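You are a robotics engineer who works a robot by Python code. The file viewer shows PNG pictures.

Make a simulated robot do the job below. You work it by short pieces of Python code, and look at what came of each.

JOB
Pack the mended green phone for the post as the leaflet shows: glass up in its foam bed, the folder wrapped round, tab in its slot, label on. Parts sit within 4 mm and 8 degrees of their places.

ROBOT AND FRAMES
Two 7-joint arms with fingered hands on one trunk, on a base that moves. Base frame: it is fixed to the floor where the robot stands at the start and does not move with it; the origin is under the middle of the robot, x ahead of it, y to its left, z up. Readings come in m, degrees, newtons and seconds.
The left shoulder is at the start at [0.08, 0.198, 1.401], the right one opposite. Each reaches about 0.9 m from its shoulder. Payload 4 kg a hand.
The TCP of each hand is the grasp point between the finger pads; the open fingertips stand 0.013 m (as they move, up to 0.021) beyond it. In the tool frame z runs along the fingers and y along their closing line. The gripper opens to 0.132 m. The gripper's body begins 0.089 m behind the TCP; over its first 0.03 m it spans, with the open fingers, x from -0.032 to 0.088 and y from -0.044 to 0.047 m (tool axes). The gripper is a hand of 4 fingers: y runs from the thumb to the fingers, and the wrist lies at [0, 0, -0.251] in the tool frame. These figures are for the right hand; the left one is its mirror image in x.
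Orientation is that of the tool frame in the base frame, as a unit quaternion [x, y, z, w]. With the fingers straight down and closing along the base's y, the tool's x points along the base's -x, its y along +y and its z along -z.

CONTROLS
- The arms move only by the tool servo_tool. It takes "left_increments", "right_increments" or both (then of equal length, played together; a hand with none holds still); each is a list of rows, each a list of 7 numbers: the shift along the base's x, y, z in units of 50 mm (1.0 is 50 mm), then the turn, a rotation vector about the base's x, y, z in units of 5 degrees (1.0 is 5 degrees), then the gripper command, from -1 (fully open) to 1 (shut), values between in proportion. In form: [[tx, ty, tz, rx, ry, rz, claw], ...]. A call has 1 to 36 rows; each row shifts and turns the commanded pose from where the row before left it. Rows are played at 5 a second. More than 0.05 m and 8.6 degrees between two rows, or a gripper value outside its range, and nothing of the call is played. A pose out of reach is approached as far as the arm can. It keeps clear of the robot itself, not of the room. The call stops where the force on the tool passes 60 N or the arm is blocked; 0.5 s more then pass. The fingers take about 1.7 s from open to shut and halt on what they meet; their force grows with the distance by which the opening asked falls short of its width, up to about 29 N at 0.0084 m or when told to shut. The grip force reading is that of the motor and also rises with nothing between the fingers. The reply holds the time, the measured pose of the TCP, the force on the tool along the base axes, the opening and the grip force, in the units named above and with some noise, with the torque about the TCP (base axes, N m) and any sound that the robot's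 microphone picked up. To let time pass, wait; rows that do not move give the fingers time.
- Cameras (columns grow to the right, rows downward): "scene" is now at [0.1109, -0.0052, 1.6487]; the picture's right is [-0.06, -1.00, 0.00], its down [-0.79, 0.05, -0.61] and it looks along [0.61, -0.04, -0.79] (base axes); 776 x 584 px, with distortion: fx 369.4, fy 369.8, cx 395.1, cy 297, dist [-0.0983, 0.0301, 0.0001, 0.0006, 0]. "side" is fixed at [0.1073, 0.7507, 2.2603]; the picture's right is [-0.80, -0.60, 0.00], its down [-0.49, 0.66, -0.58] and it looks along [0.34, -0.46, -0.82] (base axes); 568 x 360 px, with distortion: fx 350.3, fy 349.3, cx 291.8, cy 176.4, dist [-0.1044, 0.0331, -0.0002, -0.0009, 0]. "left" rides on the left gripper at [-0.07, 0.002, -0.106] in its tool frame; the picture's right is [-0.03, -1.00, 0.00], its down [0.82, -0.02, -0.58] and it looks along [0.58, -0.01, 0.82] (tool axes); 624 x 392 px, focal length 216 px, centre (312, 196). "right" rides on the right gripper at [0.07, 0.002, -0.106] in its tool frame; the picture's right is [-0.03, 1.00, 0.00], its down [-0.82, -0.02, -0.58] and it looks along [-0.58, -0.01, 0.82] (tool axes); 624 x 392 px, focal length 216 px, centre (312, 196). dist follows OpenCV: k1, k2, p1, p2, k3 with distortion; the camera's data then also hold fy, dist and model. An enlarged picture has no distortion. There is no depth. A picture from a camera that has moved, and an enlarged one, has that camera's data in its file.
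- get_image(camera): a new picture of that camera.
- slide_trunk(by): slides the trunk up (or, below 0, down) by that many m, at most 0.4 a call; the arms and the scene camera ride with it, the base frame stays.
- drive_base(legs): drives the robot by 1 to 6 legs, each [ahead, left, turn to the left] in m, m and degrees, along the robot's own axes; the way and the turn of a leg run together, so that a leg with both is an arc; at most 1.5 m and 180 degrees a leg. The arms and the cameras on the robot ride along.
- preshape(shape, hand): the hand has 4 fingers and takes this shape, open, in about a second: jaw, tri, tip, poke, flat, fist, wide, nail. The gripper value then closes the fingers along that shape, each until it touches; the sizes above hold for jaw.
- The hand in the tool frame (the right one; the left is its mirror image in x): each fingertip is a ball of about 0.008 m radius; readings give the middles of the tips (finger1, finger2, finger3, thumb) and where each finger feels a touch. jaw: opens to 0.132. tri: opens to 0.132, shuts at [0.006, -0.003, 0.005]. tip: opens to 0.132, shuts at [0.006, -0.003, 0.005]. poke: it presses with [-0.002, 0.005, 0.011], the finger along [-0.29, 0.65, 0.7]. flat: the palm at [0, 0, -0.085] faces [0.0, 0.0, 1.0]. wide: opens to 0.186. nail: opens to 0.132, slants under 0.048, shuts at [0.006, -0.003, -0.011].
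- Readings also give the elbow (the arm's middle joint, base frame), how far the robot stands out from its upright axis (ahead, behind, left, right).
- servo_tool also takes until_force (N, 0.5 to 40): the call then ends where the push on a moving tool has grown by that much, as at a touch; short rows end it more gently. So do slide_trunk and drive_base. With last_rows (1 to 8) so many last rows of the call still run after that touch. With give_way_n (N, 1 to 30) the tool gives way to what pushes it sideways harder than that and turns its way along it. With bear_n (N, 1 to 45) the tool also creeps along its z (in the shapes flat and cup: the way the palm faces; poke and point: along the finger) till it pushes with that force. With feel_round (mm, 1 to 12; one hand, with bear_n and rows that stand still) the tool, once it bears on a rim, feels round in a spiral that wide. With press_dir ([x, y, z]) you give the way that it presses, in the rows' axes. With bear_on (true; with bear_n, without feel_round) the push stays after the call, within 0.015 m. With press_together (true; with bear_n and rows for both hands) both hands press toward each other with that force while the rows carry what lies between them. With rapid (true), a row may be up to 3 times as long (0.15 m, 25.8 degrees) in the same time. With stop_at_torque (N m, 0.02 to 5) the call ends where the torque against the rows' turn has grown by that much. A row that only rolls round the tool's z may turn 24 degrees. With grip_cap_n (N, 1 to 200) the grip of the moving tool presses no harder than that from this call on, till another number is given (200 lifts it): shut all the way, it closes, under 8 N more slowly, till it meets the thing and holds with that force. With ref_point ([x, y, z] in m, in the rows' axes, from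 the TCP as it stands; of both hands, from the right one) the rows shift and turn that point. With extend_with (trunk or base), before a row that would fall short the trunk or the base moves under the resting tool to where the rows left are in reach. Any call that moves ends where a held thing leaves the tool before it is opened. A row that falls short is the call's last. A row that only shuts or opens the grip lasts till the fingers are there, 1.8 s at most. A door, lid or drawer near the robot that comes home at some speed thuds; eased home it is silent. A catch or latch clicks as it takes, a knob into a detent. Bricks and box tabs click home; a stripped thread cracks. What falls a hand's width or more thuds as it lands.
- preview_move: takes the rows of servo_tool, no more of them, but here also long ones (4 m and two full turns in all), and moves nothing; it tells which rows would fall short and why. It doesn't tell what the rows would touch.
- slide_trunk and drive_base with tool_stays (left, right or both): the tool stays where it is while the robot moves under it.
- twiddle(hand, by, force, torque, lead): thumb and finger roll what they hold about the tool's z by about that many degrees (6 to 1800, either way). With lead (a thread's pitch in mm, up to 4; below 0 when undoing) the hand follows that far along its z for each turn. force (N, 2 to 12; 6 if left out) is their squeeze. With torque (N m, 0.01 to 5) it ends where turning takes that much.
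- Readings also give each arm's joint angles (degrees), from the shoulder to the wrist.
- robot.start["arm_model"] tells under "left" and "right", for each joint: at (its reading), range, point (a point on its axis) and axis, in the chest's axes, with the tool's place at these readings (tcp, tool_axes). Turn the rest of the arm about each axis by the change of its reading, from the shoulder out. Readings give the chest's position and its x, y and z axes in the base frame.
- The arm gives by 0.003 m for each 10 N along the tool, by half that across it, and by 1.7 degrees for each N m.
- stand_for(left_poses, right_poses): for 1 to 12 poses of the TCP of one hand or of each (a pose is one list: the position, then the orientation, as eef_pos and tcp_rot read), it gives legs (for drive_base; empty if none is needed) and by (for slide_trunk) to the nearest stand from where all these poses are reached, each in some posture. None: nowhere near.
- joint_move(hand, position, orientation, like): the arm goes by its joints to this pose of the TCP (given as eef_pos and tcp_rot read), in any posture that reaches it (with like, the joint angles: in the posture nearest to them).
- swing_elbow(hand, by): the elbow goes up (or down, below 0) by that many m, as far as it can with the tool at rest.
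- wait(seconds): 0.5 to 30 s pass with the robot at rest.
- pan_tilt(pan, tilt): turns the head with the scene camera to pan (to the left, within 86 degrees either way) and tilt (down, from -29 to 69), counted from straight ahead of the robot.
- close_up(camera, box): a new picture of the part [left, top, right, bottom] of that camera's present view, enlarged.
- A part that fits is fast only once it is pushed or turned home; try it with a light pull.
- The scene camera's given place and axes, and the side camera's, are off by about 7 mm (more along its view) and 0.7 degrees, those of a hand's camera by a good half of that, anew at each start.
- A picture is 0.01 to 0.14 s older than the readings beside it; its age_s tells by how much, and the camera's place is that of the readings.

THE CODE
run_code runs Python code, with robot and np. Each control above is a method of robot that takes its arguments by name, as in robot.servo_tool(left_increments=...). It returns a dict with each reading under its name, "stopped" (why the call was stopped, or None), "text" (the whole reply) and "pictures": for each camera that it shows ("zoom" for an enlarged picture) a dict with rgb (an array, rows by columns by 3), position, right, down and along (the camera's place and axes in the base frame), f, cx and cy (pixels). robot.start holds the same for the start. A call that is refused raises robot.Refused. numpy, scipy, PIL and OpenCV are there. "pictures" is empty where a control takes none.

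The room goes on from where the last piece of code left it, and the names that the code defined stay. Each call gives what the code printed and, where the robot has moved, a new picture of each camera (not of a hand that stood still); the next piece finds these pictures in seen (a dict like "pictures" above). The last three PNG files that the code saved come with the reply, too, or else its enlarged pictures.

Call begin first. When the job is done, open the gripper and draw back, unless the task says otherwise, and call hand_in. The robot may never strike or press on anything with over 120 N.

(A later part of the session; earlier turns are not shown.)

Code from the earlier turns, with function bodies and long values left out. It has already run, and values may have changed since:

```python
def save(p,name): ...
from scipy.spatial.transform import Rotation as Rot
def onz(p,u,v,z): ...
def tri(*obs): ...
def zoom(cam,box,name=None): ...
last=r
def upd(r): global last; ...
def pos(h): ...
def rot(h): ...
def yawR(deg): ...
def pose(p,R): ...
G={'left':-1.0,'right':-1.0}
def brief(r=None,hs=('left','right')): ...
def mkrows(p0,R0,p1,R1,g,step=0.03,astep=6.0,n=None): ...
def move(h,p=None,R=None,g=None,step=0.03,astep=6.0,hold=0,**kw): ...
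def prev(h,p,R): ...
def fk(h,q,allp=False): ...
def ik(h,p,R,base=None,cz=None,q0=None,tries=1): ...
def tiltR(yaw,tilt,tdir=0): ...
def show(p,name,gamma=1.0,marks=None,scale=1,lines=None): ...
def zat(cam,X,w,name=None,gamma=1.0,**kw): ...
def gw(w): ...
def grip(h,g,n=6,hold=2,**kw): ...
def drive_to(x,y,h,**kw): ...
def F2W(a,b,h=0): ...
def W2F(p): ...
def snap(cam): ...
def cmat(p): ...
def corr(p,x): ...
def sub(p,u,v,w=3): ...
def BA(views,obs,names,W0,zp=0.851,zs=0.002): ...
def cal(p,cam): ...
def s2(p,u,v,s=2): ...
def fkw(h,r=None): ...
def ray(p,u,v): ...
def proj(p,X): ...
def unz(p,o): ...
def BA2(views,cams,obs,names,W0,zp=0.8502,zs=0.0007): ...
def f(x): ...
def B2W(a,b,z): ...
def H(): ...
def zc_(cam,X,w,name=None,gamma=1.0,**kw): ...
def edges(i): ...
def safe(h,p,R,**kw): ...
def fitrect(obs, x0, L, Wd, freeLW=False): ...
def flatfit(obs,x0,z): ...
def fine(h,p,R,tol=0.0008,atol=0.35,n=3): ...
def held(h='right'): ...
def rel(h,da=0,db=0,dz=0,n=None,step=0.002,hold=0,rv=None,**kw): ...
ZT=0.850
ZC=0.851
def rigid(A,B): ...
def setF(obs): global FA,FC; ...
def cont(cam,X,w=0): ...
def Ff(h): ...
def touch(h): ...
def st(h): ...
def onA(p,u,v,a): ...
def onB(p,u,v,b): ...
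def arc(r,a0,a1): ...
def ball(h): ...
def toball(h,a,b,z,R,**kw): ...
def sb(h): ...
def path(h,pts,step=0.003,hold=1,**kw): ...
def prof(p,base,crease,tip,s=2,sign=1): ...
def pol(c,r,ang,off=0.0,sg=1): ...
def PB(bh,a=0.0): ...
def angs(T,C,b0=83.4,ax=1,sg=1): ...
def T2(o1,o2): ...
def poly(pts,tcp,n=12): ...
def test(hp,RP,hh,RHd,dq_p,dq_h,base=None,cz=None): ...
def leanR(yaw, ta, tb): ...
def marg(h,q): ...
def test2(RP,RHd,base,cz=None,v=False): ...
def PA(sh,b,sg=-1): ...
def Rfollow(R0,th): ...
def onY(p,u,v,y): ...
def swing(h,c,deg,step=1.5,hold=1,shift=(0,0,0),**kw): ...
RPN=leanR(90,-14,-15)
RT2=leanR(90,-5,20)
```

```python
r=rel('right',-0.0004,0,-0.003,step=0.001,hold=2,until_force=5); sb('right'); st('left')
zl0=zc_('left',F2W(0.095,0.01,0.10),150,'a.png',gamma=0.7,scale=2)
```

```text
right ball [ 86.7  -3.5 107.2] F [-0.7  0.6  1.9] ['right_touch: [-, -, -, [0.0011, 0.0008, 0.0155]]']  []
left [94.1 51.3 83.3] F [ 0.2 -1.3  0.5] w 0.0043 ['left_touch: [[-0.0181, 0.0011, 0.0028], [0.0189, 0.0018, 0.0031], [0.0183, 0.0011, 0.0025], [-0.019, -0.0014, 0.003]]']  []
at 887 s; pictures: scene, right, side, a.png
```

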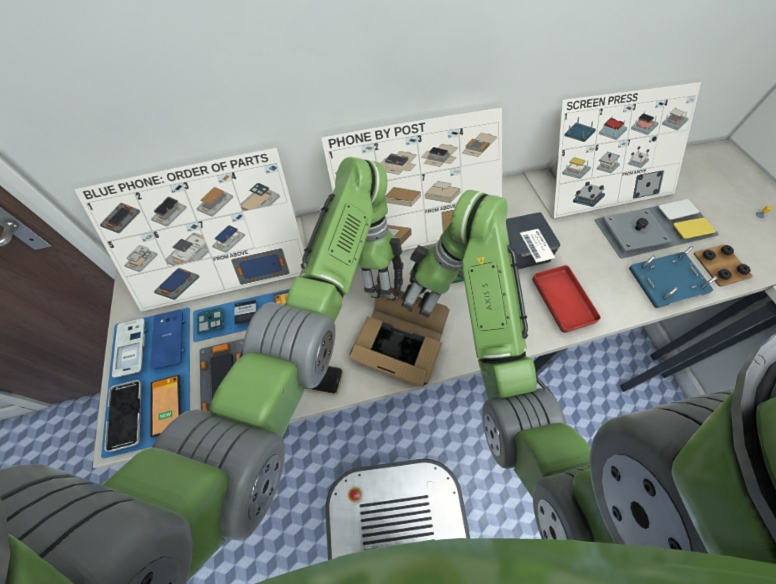

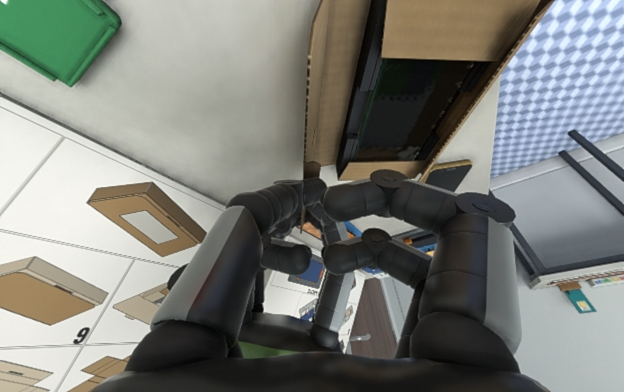

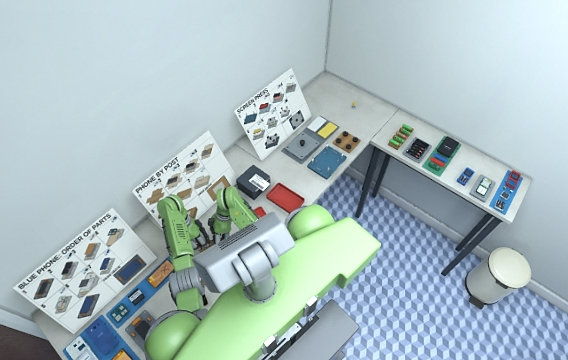

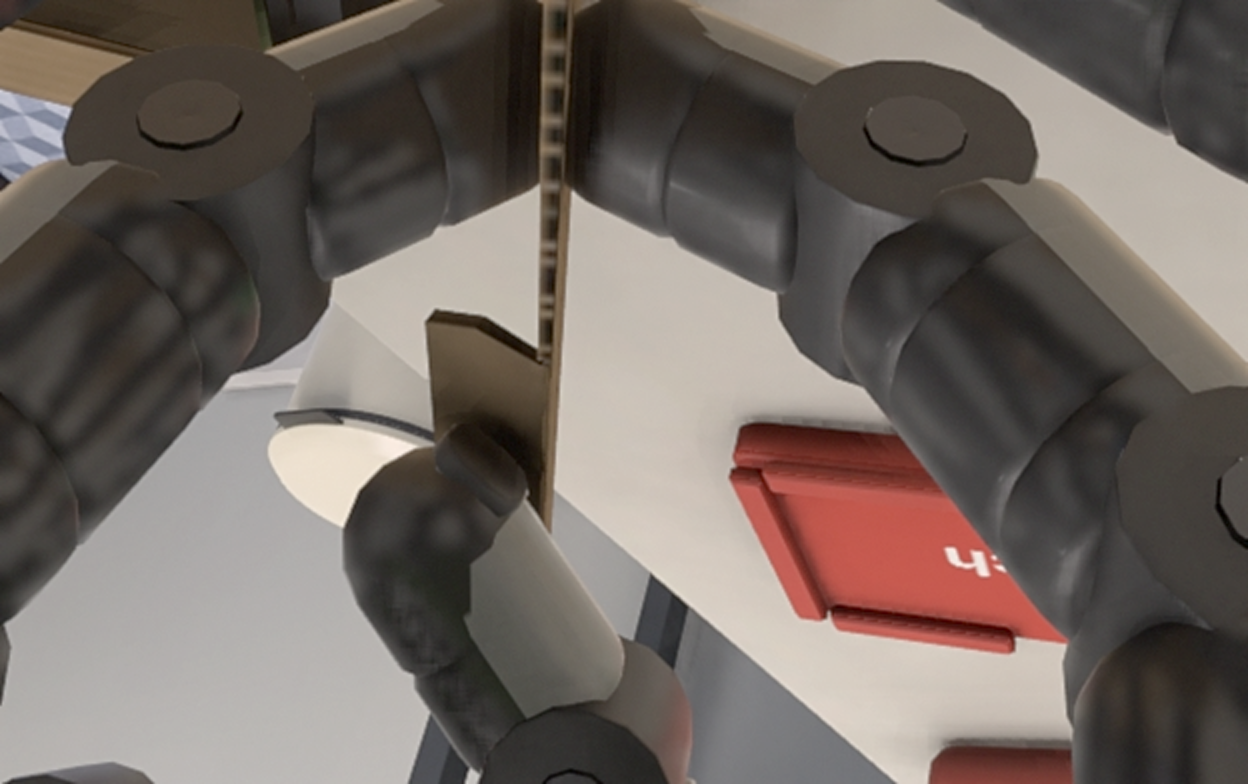

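```python
r=rel('right',0.004,-0.004,0.018,step=0.002,hold=4); sb('right'); st('left')
zl0=zc_('left',F2W(0.095,0.01,0.10),110,'a.png',gamma=0.7,scale=2)
zr=zc_('right',F2W(0.092,-0.018,0.096),110,'b.png',gamma=0.7,scale=2)
```

```text
right ball [ 90.1  -7.5 125.1] F [ 0.6 -0.3 -0.2] []  []
left [94.1 51.3 83.5] F [0.1 0.1 0.3] w 0.0043 ['left_touch: [[-0.0179, 0.0012, 0.0023], [0.019, 0.0029, 0.0027], [0.0182, 0.0006, 0.0033], [-0.0194, -0.0013, 0.003]]']  []
at 890 s; pictures: scene, right, side, a.png, b.png
```

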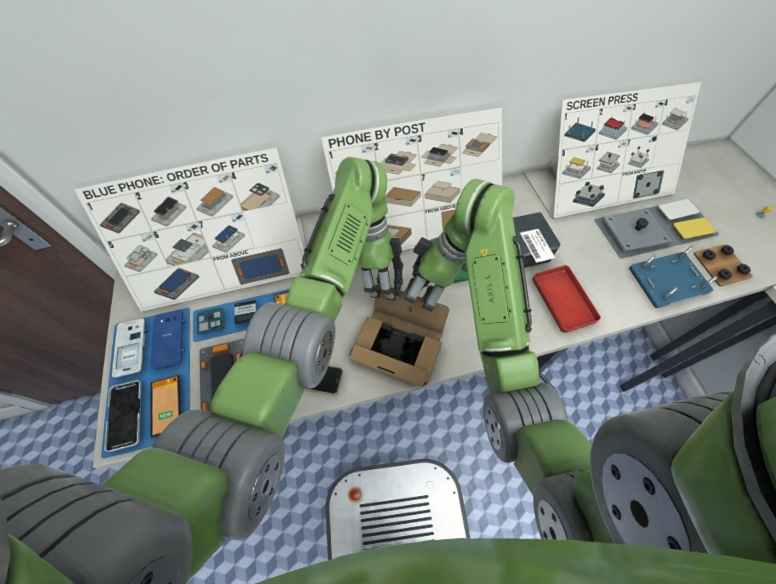

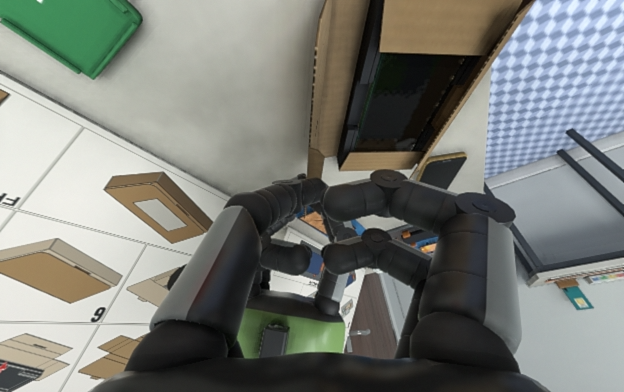

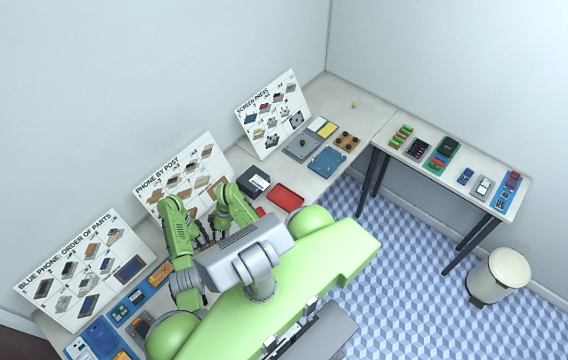

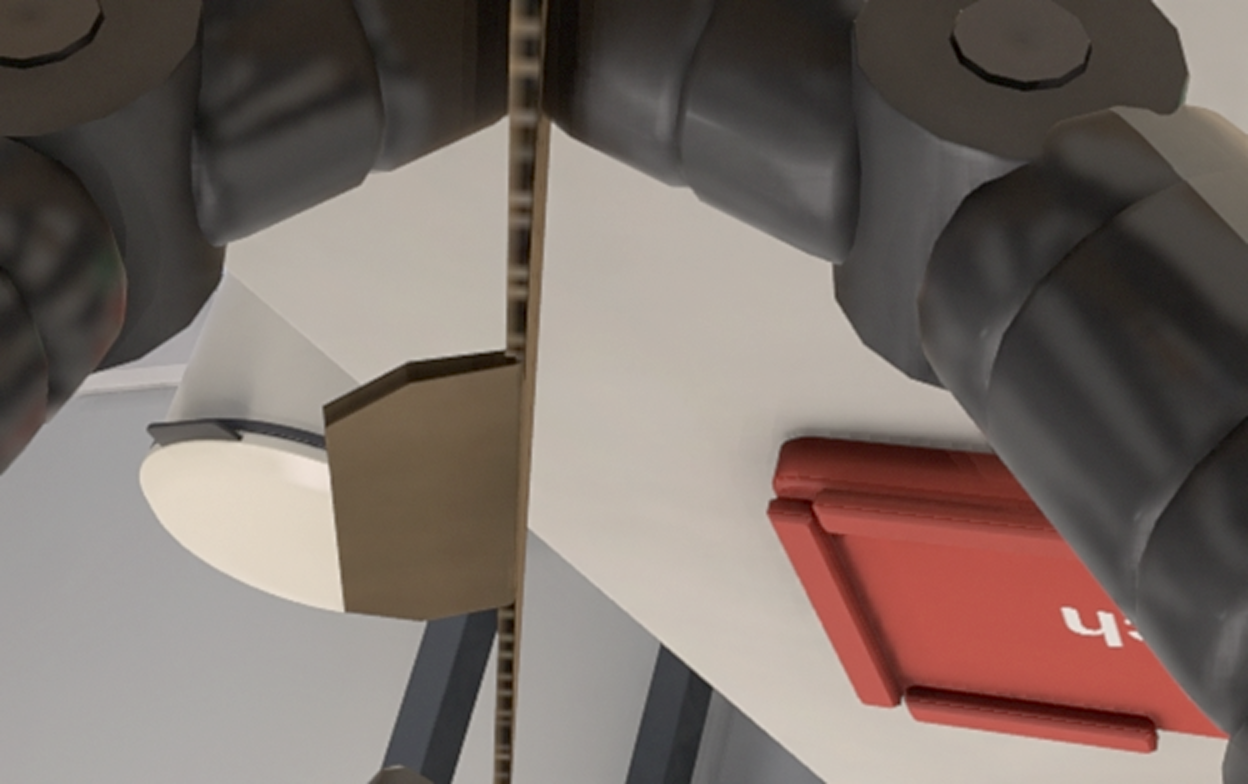

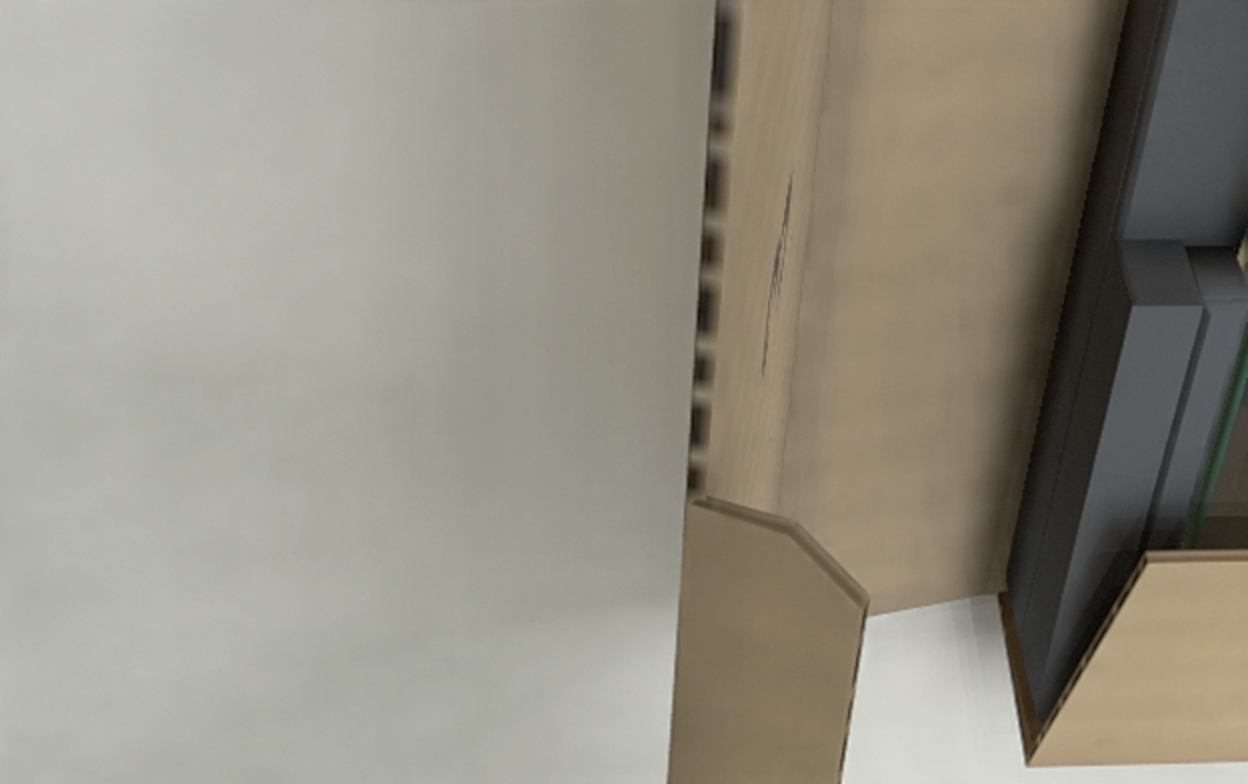

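```python
r=path('right',[(0.118,-0.02,0.125)],step=0.006)
RB=leanR(90,-15,5)
toball('right',0.122,-0.04,0.115,RB,step=0.01,astep=4)
toball('right',0.110,-0.04,0.084,RB,step=0.006,hold=1); sb('right')
r=rel('right',-0.012,0,0,step=0.001,until_force=1.2); sb('right')
r=grip('left',gw(0.05),n=8,hold=1); st('left'); sb('right')
safe('left',F2W(0.108,0.075,0.15),RPN,step=0.015)
safe('left',F2W(0.0,0.18,0.17),leanR(70,0,-10))
r=upd(robot.preshape(shape='poke',hand='left')); G['left']=1
toball('left',-0.10,0.16,0.15,leanR(10,10,-5))
toball('left',-0.14,0.10,0.12,leanR(-40,25,0),hold=1); sb('left'); sb('right')
zr=zc_('right',F2W(0.0,-0.083,0.01),330,'b.png',gamma=0.7,scale=2)
z=zc_('scene',F2W(0.02,0.0,0.03),150,'a.png',gamma=0.8,scale=2)
```

```text
right ball [109.2 -39.8  85.1] F [-0.5 -0.1  0.1] []  []
right ball [ 96.9 -38.9  84.6] F [-0.6 -0.3  1. ] []  []
left [94.2 51.3 83.6] F [-0.1 -0.8  0.6] w 0.0498 []  []
right ball [ 97.  -38.4  84.6] F [ 0.3  0.2 -0.9] []  []
left ball [-138.2   98.6  121. ] F [0.3 0.9 0.5] []  []
right ball [ 97.5 -37.1  85.4] F [ 0.8  0.2 -0.7] ['right_touch: [-, -, -, [0.0003, 0.0073, 0.0049]]']  []
at 911 s; pictures: scene, right, left, side, b.png, a.png
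```

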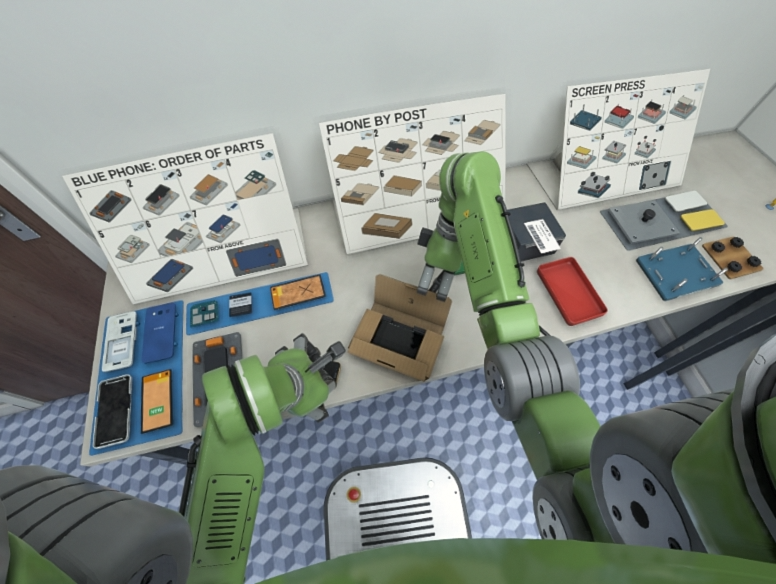

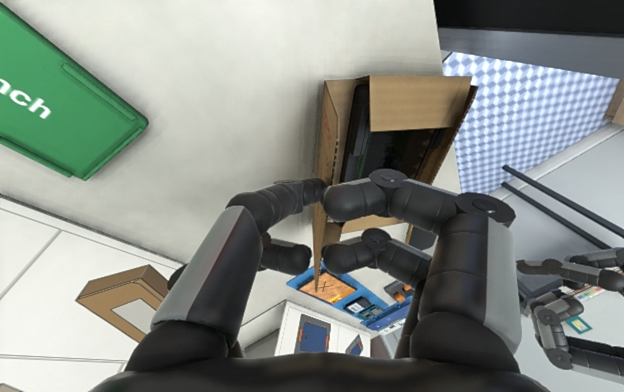

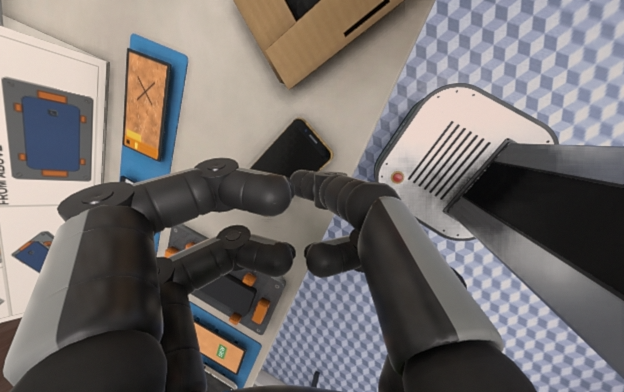

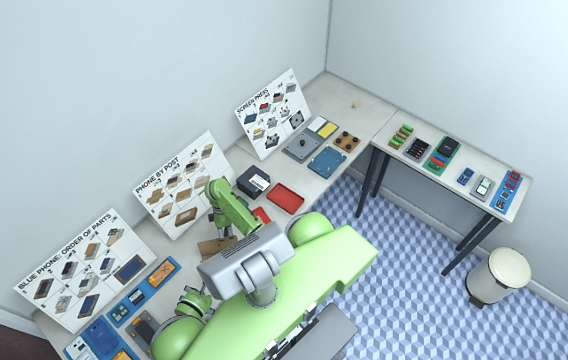

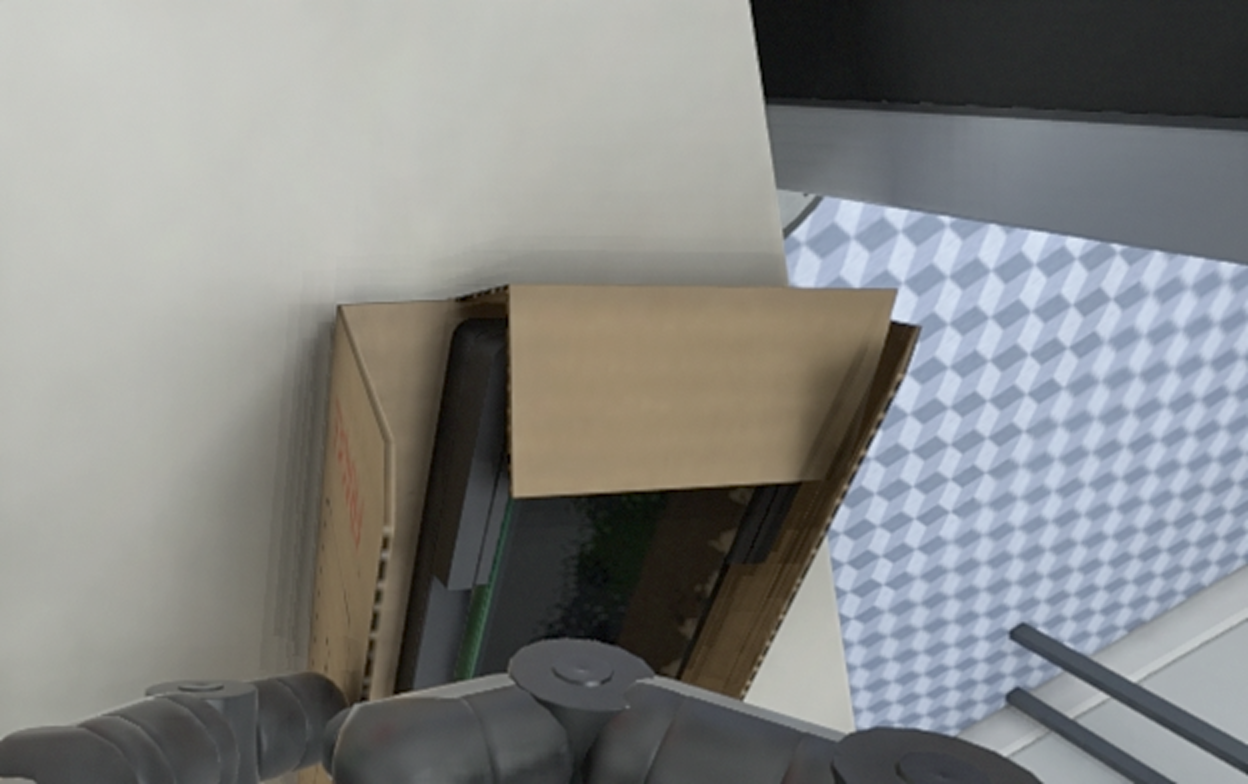

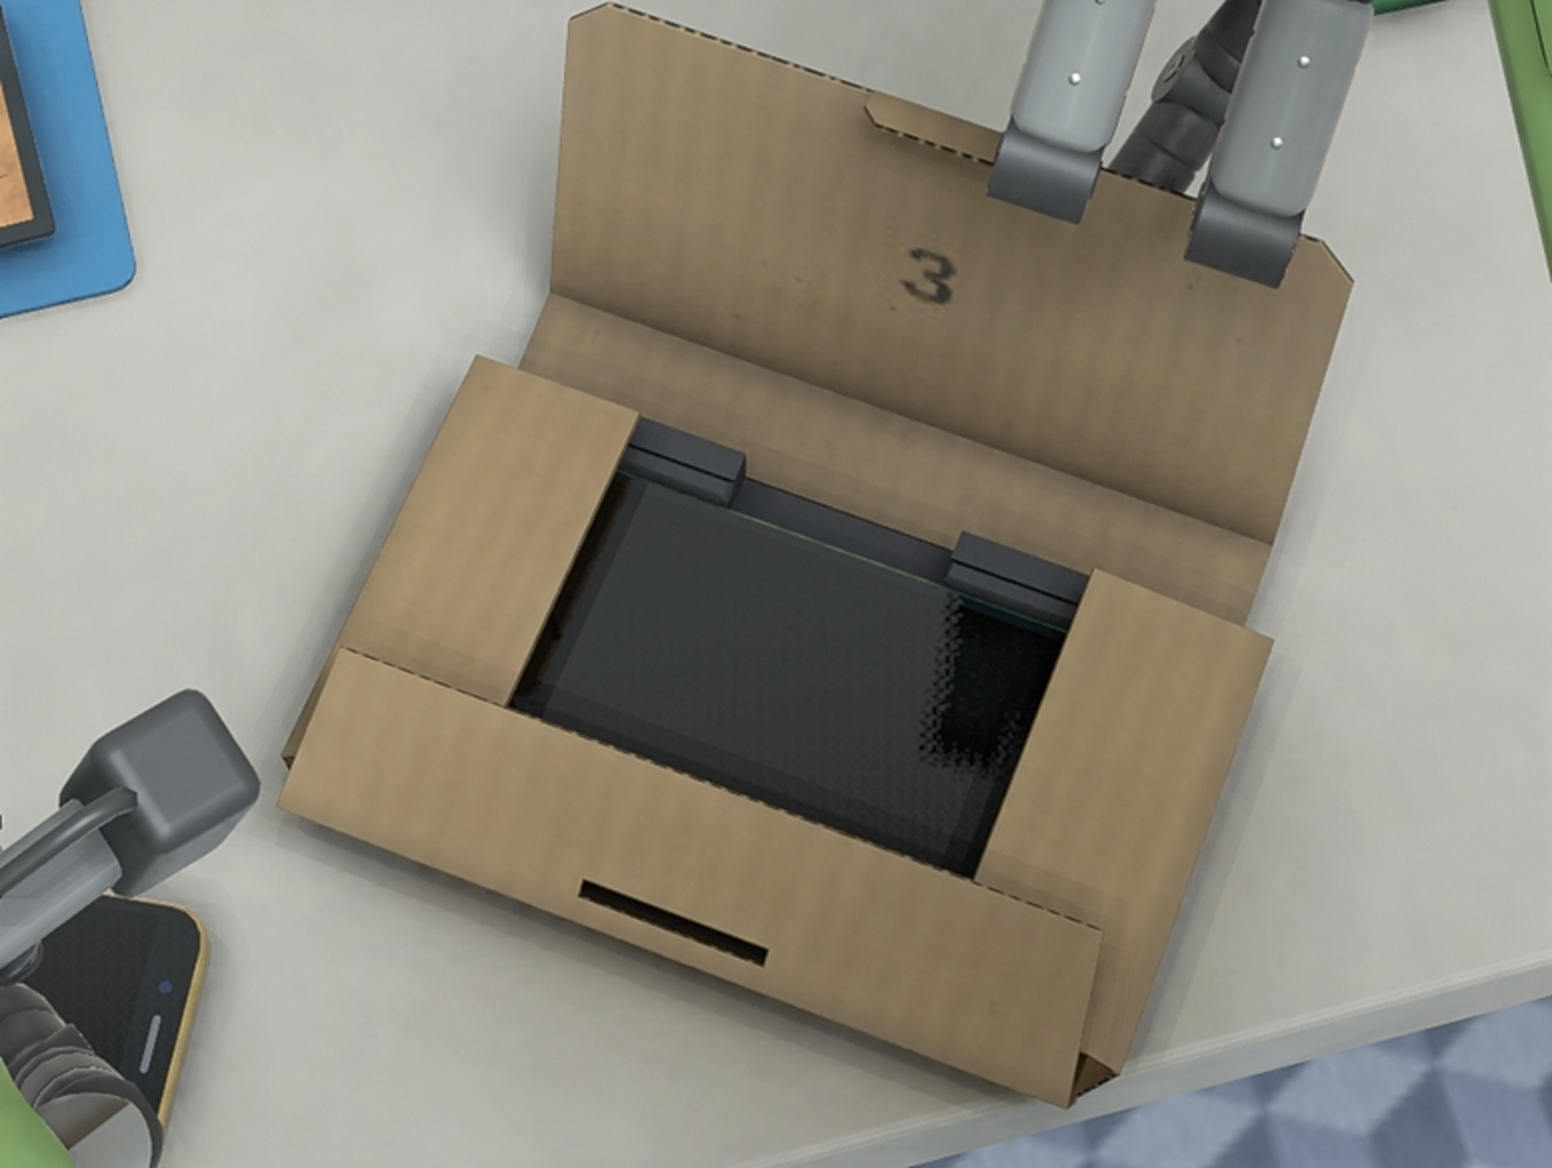

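```python
CR,e=tri((zr,339/2,305/2),(z,1272/2,544/2)); print(CR,e)
CL=onz(z,551/2,293/2,CR[2]); d=CL-CR; print(np.linalg.norm(d))
FA=np.degrees(np.arctan2(d[1],d[0]))-90
BRw=onz(zr,455/2,299/2,ZC)
FC=BRw-Rot.from_euler('z',FA,degrees=True).apply([0.0494,-0.0834,0]); FC[2]=ZC
bax=Rot.from_euler('z',FA,degrees=True).apply([0,1,0])
print(FC,FA,(W2F(CR)*1000).round(1),(W2F(CL)*1000).round(1))
print('notches',[(W2F(onz(z,u/2,v/2,ZT+0.023))*1000).round(1) for u,v in [(745,454),(962,533)]])
print('flap2 tip R',T2((zr,919/2,327/2),(z,1102/2,932/2)),'R end flap far tip',T2((zr,513/2,497/2),(z,1094/2,569/2)))
print('FR',F2W(-0.0494,-0.0834,0)); sb('right')
print(prev('left',F2W(-0.027,0.035,0.04),leanR(-50,35,0))[:100], ik('left',F2W(-0.027,0.035,0.04),leanR(-50,35,0))[:2])
```

```text
[0.6539 0.3934 0.8561] [0.0011, 0.0011]
0.16419542636924642
[0.646 0.508 0.851] -38.932740248277405 [ 78.2 -84.2   6.1] [78.2 80.   6.1]
notches [array([49.3, 22.9, 23. ]), array([ 48.7, -25.5,  23. ])]
flap2 tip R (array([-31.2, -84.3,  47.2]), [0.0032, 0.0032]) R end flap far tip (array([ 45.2, -53.3,  36.6]), [0.0014, 0.0014])
FR [0.5552 0.4741 0.85  ]
right ball [106.2 -36.9  85.4] F [ 0.8  0.3 -0.7] ['right_touch: [-, -, -, [0.0003, 0.0073, 0.0049]]']  []
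every row is in reach
left fingertips at the last pose, as now bent (base frame): [[0.641, 0.549, 0. (np.float64(0.0), array([ -33.,  -44.,   43.,  105.,  154.,   83., -160.]))
at 911 s; pictures: scene, side
```

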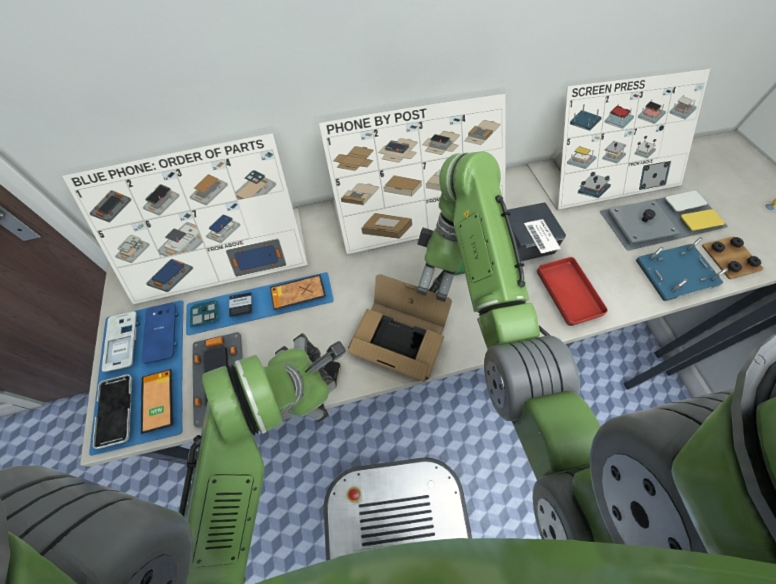

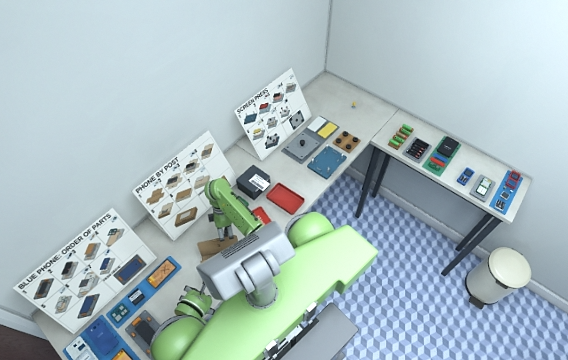

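```python
FC=F2W(0.0008,-0.0015,0.001)
r=path('right',[(0.125,-0.037,0.074),(0.150,-0.037,0.052),(0.172,-0.037,0.048)],step=0.004,hold=1); sb('right')
RLP=leanR(-45,33,0)
toball('left',-0.12,0.0,0.08,RLP)
toball('left',-0.088,-0.058,0.045,RLP)
toball('left',-0.082,-0.060,0.017,RLP,step=0.008,hold=1); sb('left')
r=path('left',[(-0.038,-0.060,0.017)],step=0.002,until_force=3.5); sb('left')
r=path('left',[(-0.065,-0.055,0.020),(-0.085,-0.02,0.05),(-0.11,0.05,0.075)],step=0.006,hold=1); sb('left'); sb('right')
zr=zc_('right',F2W(0.04,-0.083,0.01),330,'b.png',gamma=0.7,scale=2)
z=zc_('scene',F2W(0.04,0.0,0.03),170,'a.png',gamma=0.8,scale=2)
```

```text
right ball [172.3 -39.   48.3] F [ 1.   1.5 -0.1] []  []
left ball [-84.  -59.4  17.1] F [0.1 1.  0.5] []  []
left ball [-38.4 -59.   15.4] F [-2.8  0.   0.2] ['left_touch: [-, -, -, [-0.0041, 0.0042, 0.0084]]']  []
left ball [-108.5   49.9   75.5] F [-0.2 -0.7  0.4] []  []
right ball [172.7 -38.4  48.9] F [0.  0.  0.5] []  []
at 931 s; pictures: scene, right, left, side, b.png, a.png
```

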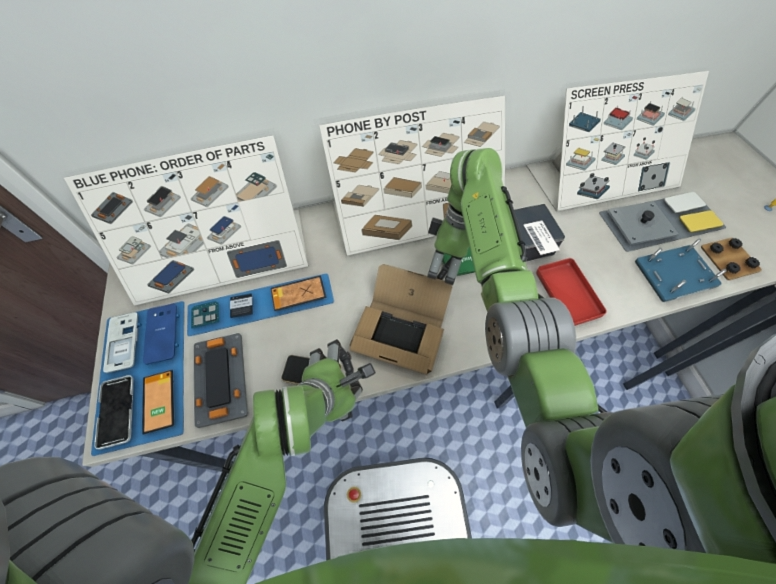

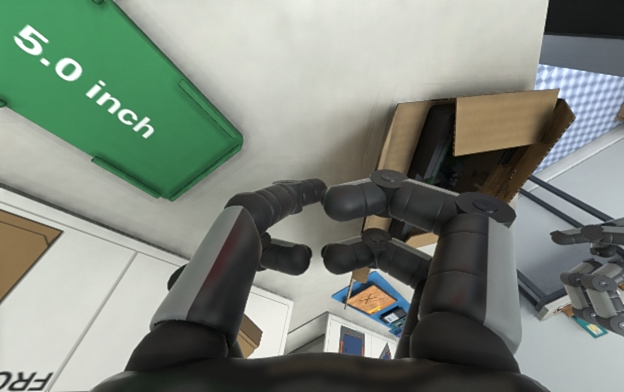

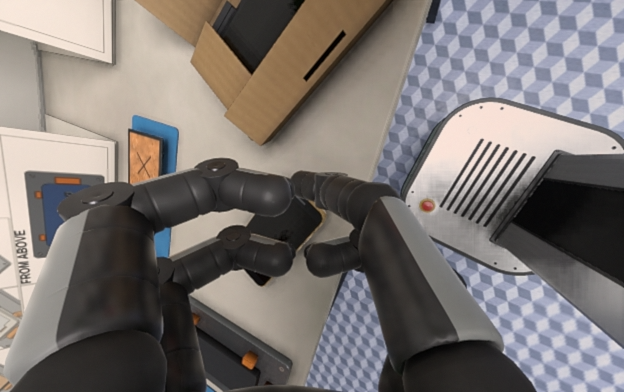

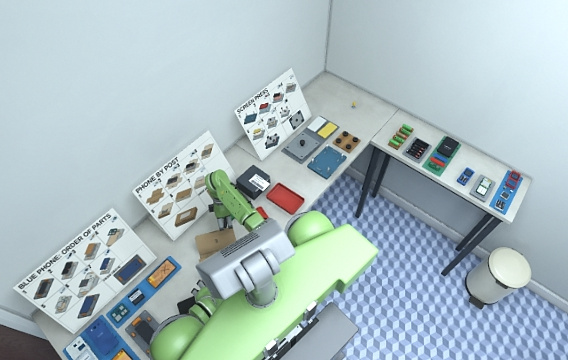

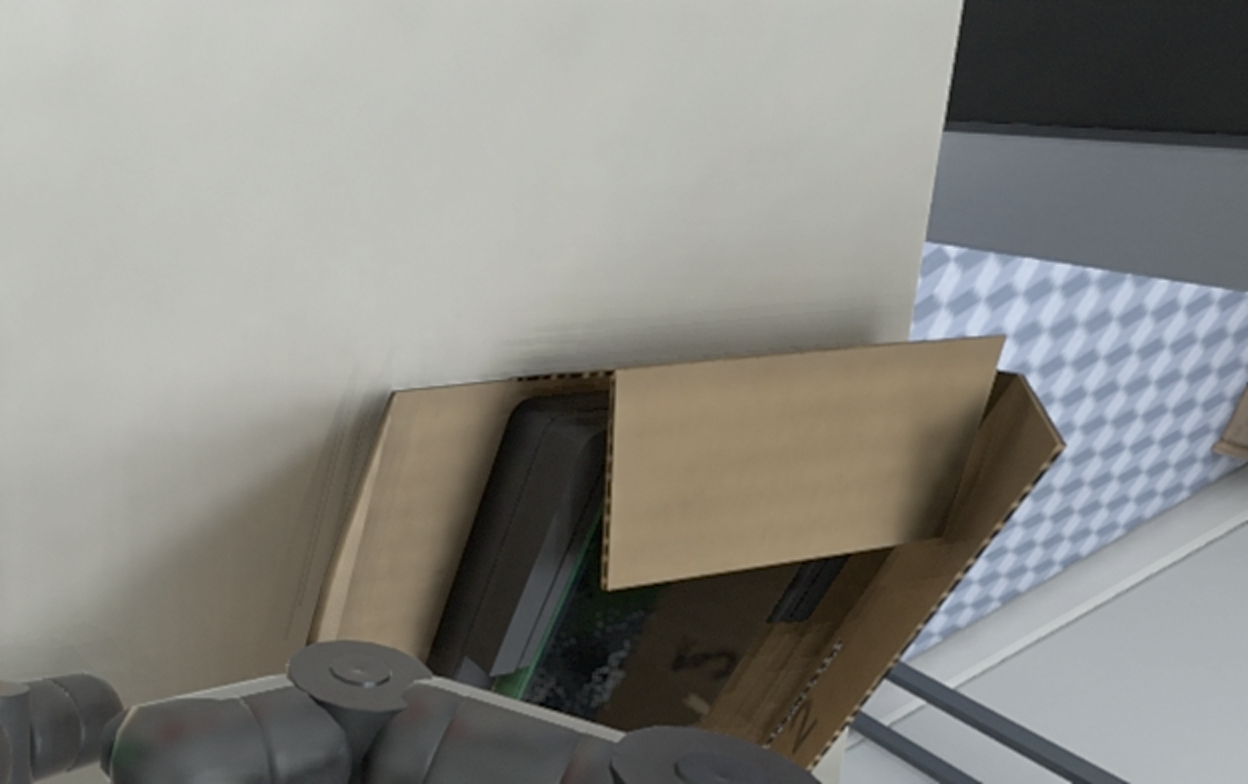

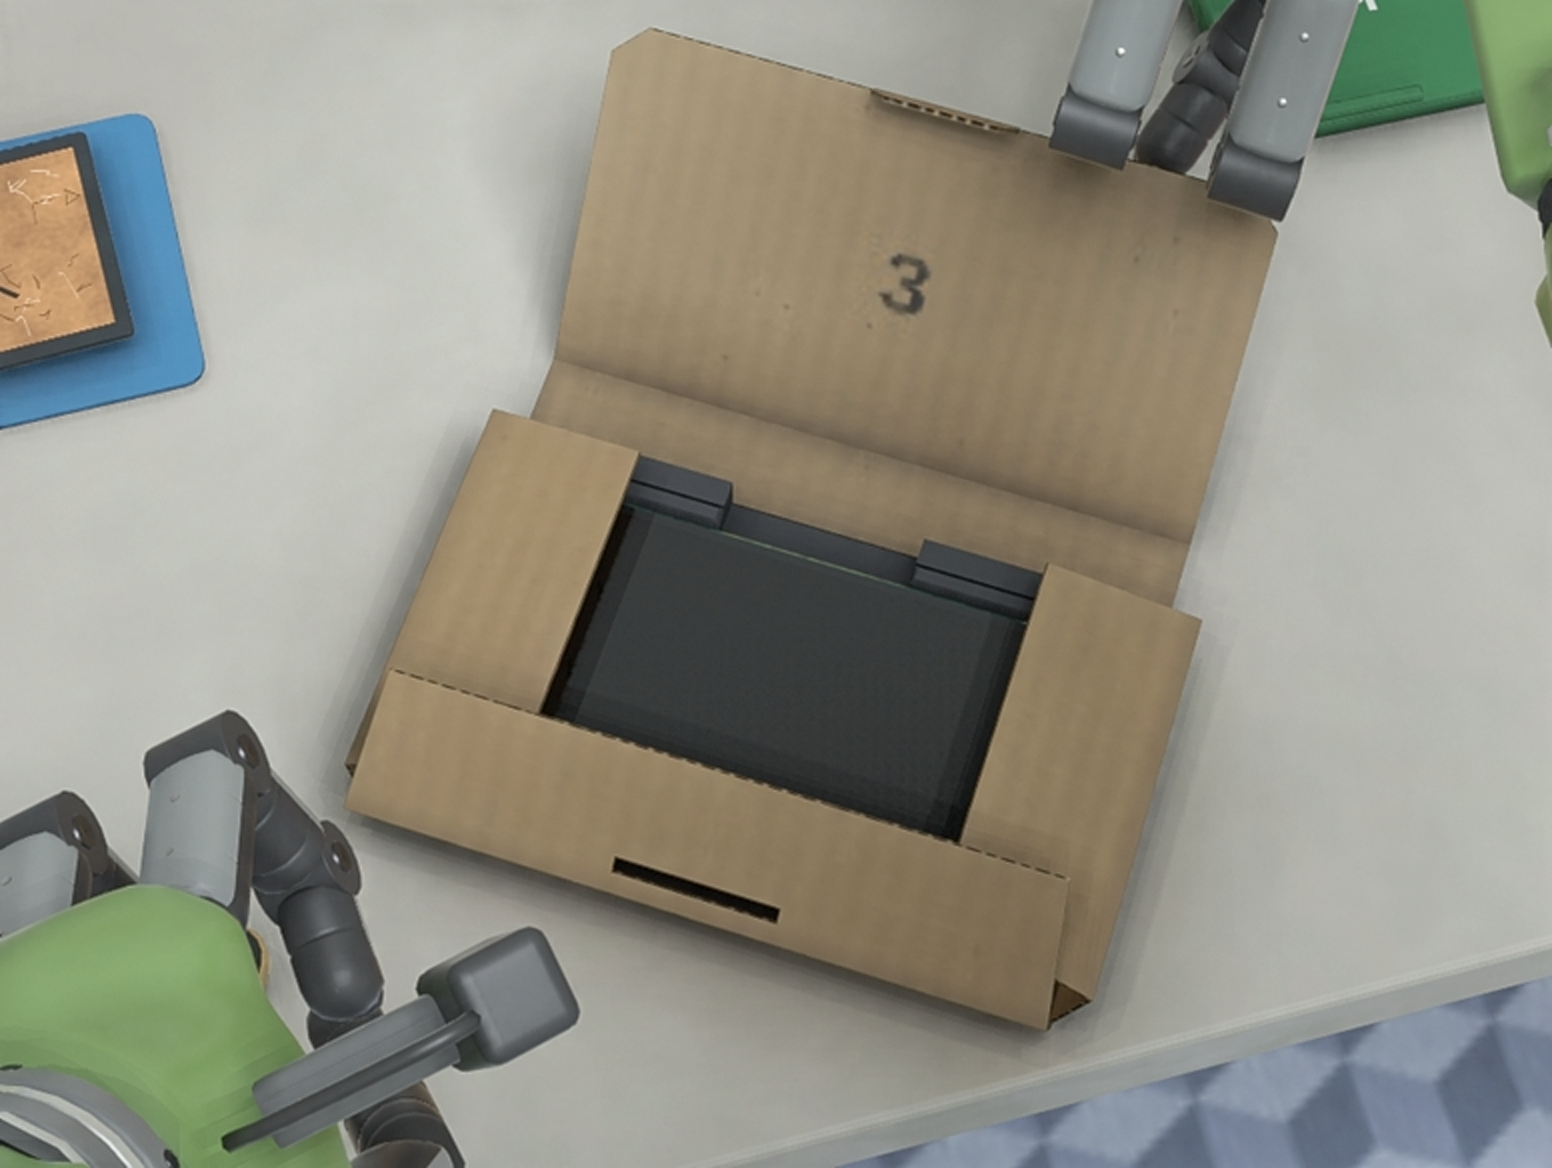

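```python
CR,e=tri((zr,393/2,393/2),(z,1189/2,544/2)); print(CR,e)
CL=onz(z,555/2,358/2,CR[2]); d=CL-CR; print(np.linalg.norm(d))
FA=np.degrees(np.arctan2(d[1],d[0]))-90
BRw=onz(zr,509/2,378/2,ZC)
FC=BRw-Rot.from_euler('z',FA,degrees=True).apply([0.0494,-0.0834,0]); FC[2]=ZC
FC=F2W(0.0005,-0.001,0.001)
bax=Rot.from_euler('z',FA,degrees=True).apply([0,1,0])
print(FC,FA,(W2F(CR)*1000).round(1),(W2F(CL)*1000).round(1))
print('notches',[(W2F(onz(z,u/2,v/2,ZT+0.023))*1000).round(1) for u,v in [(732,483),(924,540)]])
print('flap2 tip R',T2((zr,1066/2,446/2),(z,1067/2,879/2)),'crease',T2((zr,1022/2,374/2),(z,1047/2,1030/2)))
RLP=leanR(-50,35,0)
toball('left',-0.09,0.038,0.065,RLP)
toball('left',-0.062,0.038,0.054,RLP,hold=1); sb('left')
pts=[PA(pol((52,27.5),27,t),0.038) for t in (90,100,110,120,130,140,150,157)]
r=path('left',pts,step=0.003,until_force=4); sb('left')
r=upd(robot.servo_tool(left_increments=[[0]*6+[1]]*8,bear_n=6,bear_on=True,press_dir=[0,0,-1])); sb('left'); sb('right')
print(last['left_joint angles'])
pl=cal(snap('left'),'left'); show(pl,'c.png',scale=2)
pr=cal(snap('right'),'right'); show(pr,'b.png',scale=2)
z=zc_('scene',F2W(0.04,0.0,0.03),170,'a.png',gamma=0.8)
```

```text
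[0.6719 0.3885 0.8525] [0.0005, 0.0005]
0.16447788280233128
[0.6578 0.5005 0.851 ] -35.906402485089664 [ 77.1 -82.5   2.5] [77.1 82.   2.5]
notches [array([47.8, 24.9, 23. ]), array([ 47.7, -23.2,  23. ])]
flap2 tip R (array([-34.4, -78.8,  52.3]), [0.0004, 0.0004]) crease (array([-59.3, -83.1,  26.3]), [0.0007, 0.0007])
left ball [-63.2  39.3  53.8] F [ 0.4 -0.2  0.4] []  []
left ball [-26.2  37.3  39. ] F [0.  1.1 1.1] ['left_touch: [-, -, -, [0.0001, 0.0002, 0.0151]]']  []
left ball [-26.9  37.9  34.5] F [-0.7 -1.   5.5] ['left_touch: [-, -, -, [0.0073, 0.0023, 0.011]]']  []
right ball [157.1 -50.1  48.9] F [ 0.2 -0.5  1.2] []  []
[-34.6, -38.8, 38.0, 104.0, 151.5, 81.0, -154.0]
at 939 s; pictures: scene, left, side, c.png, b.png, a.png
```

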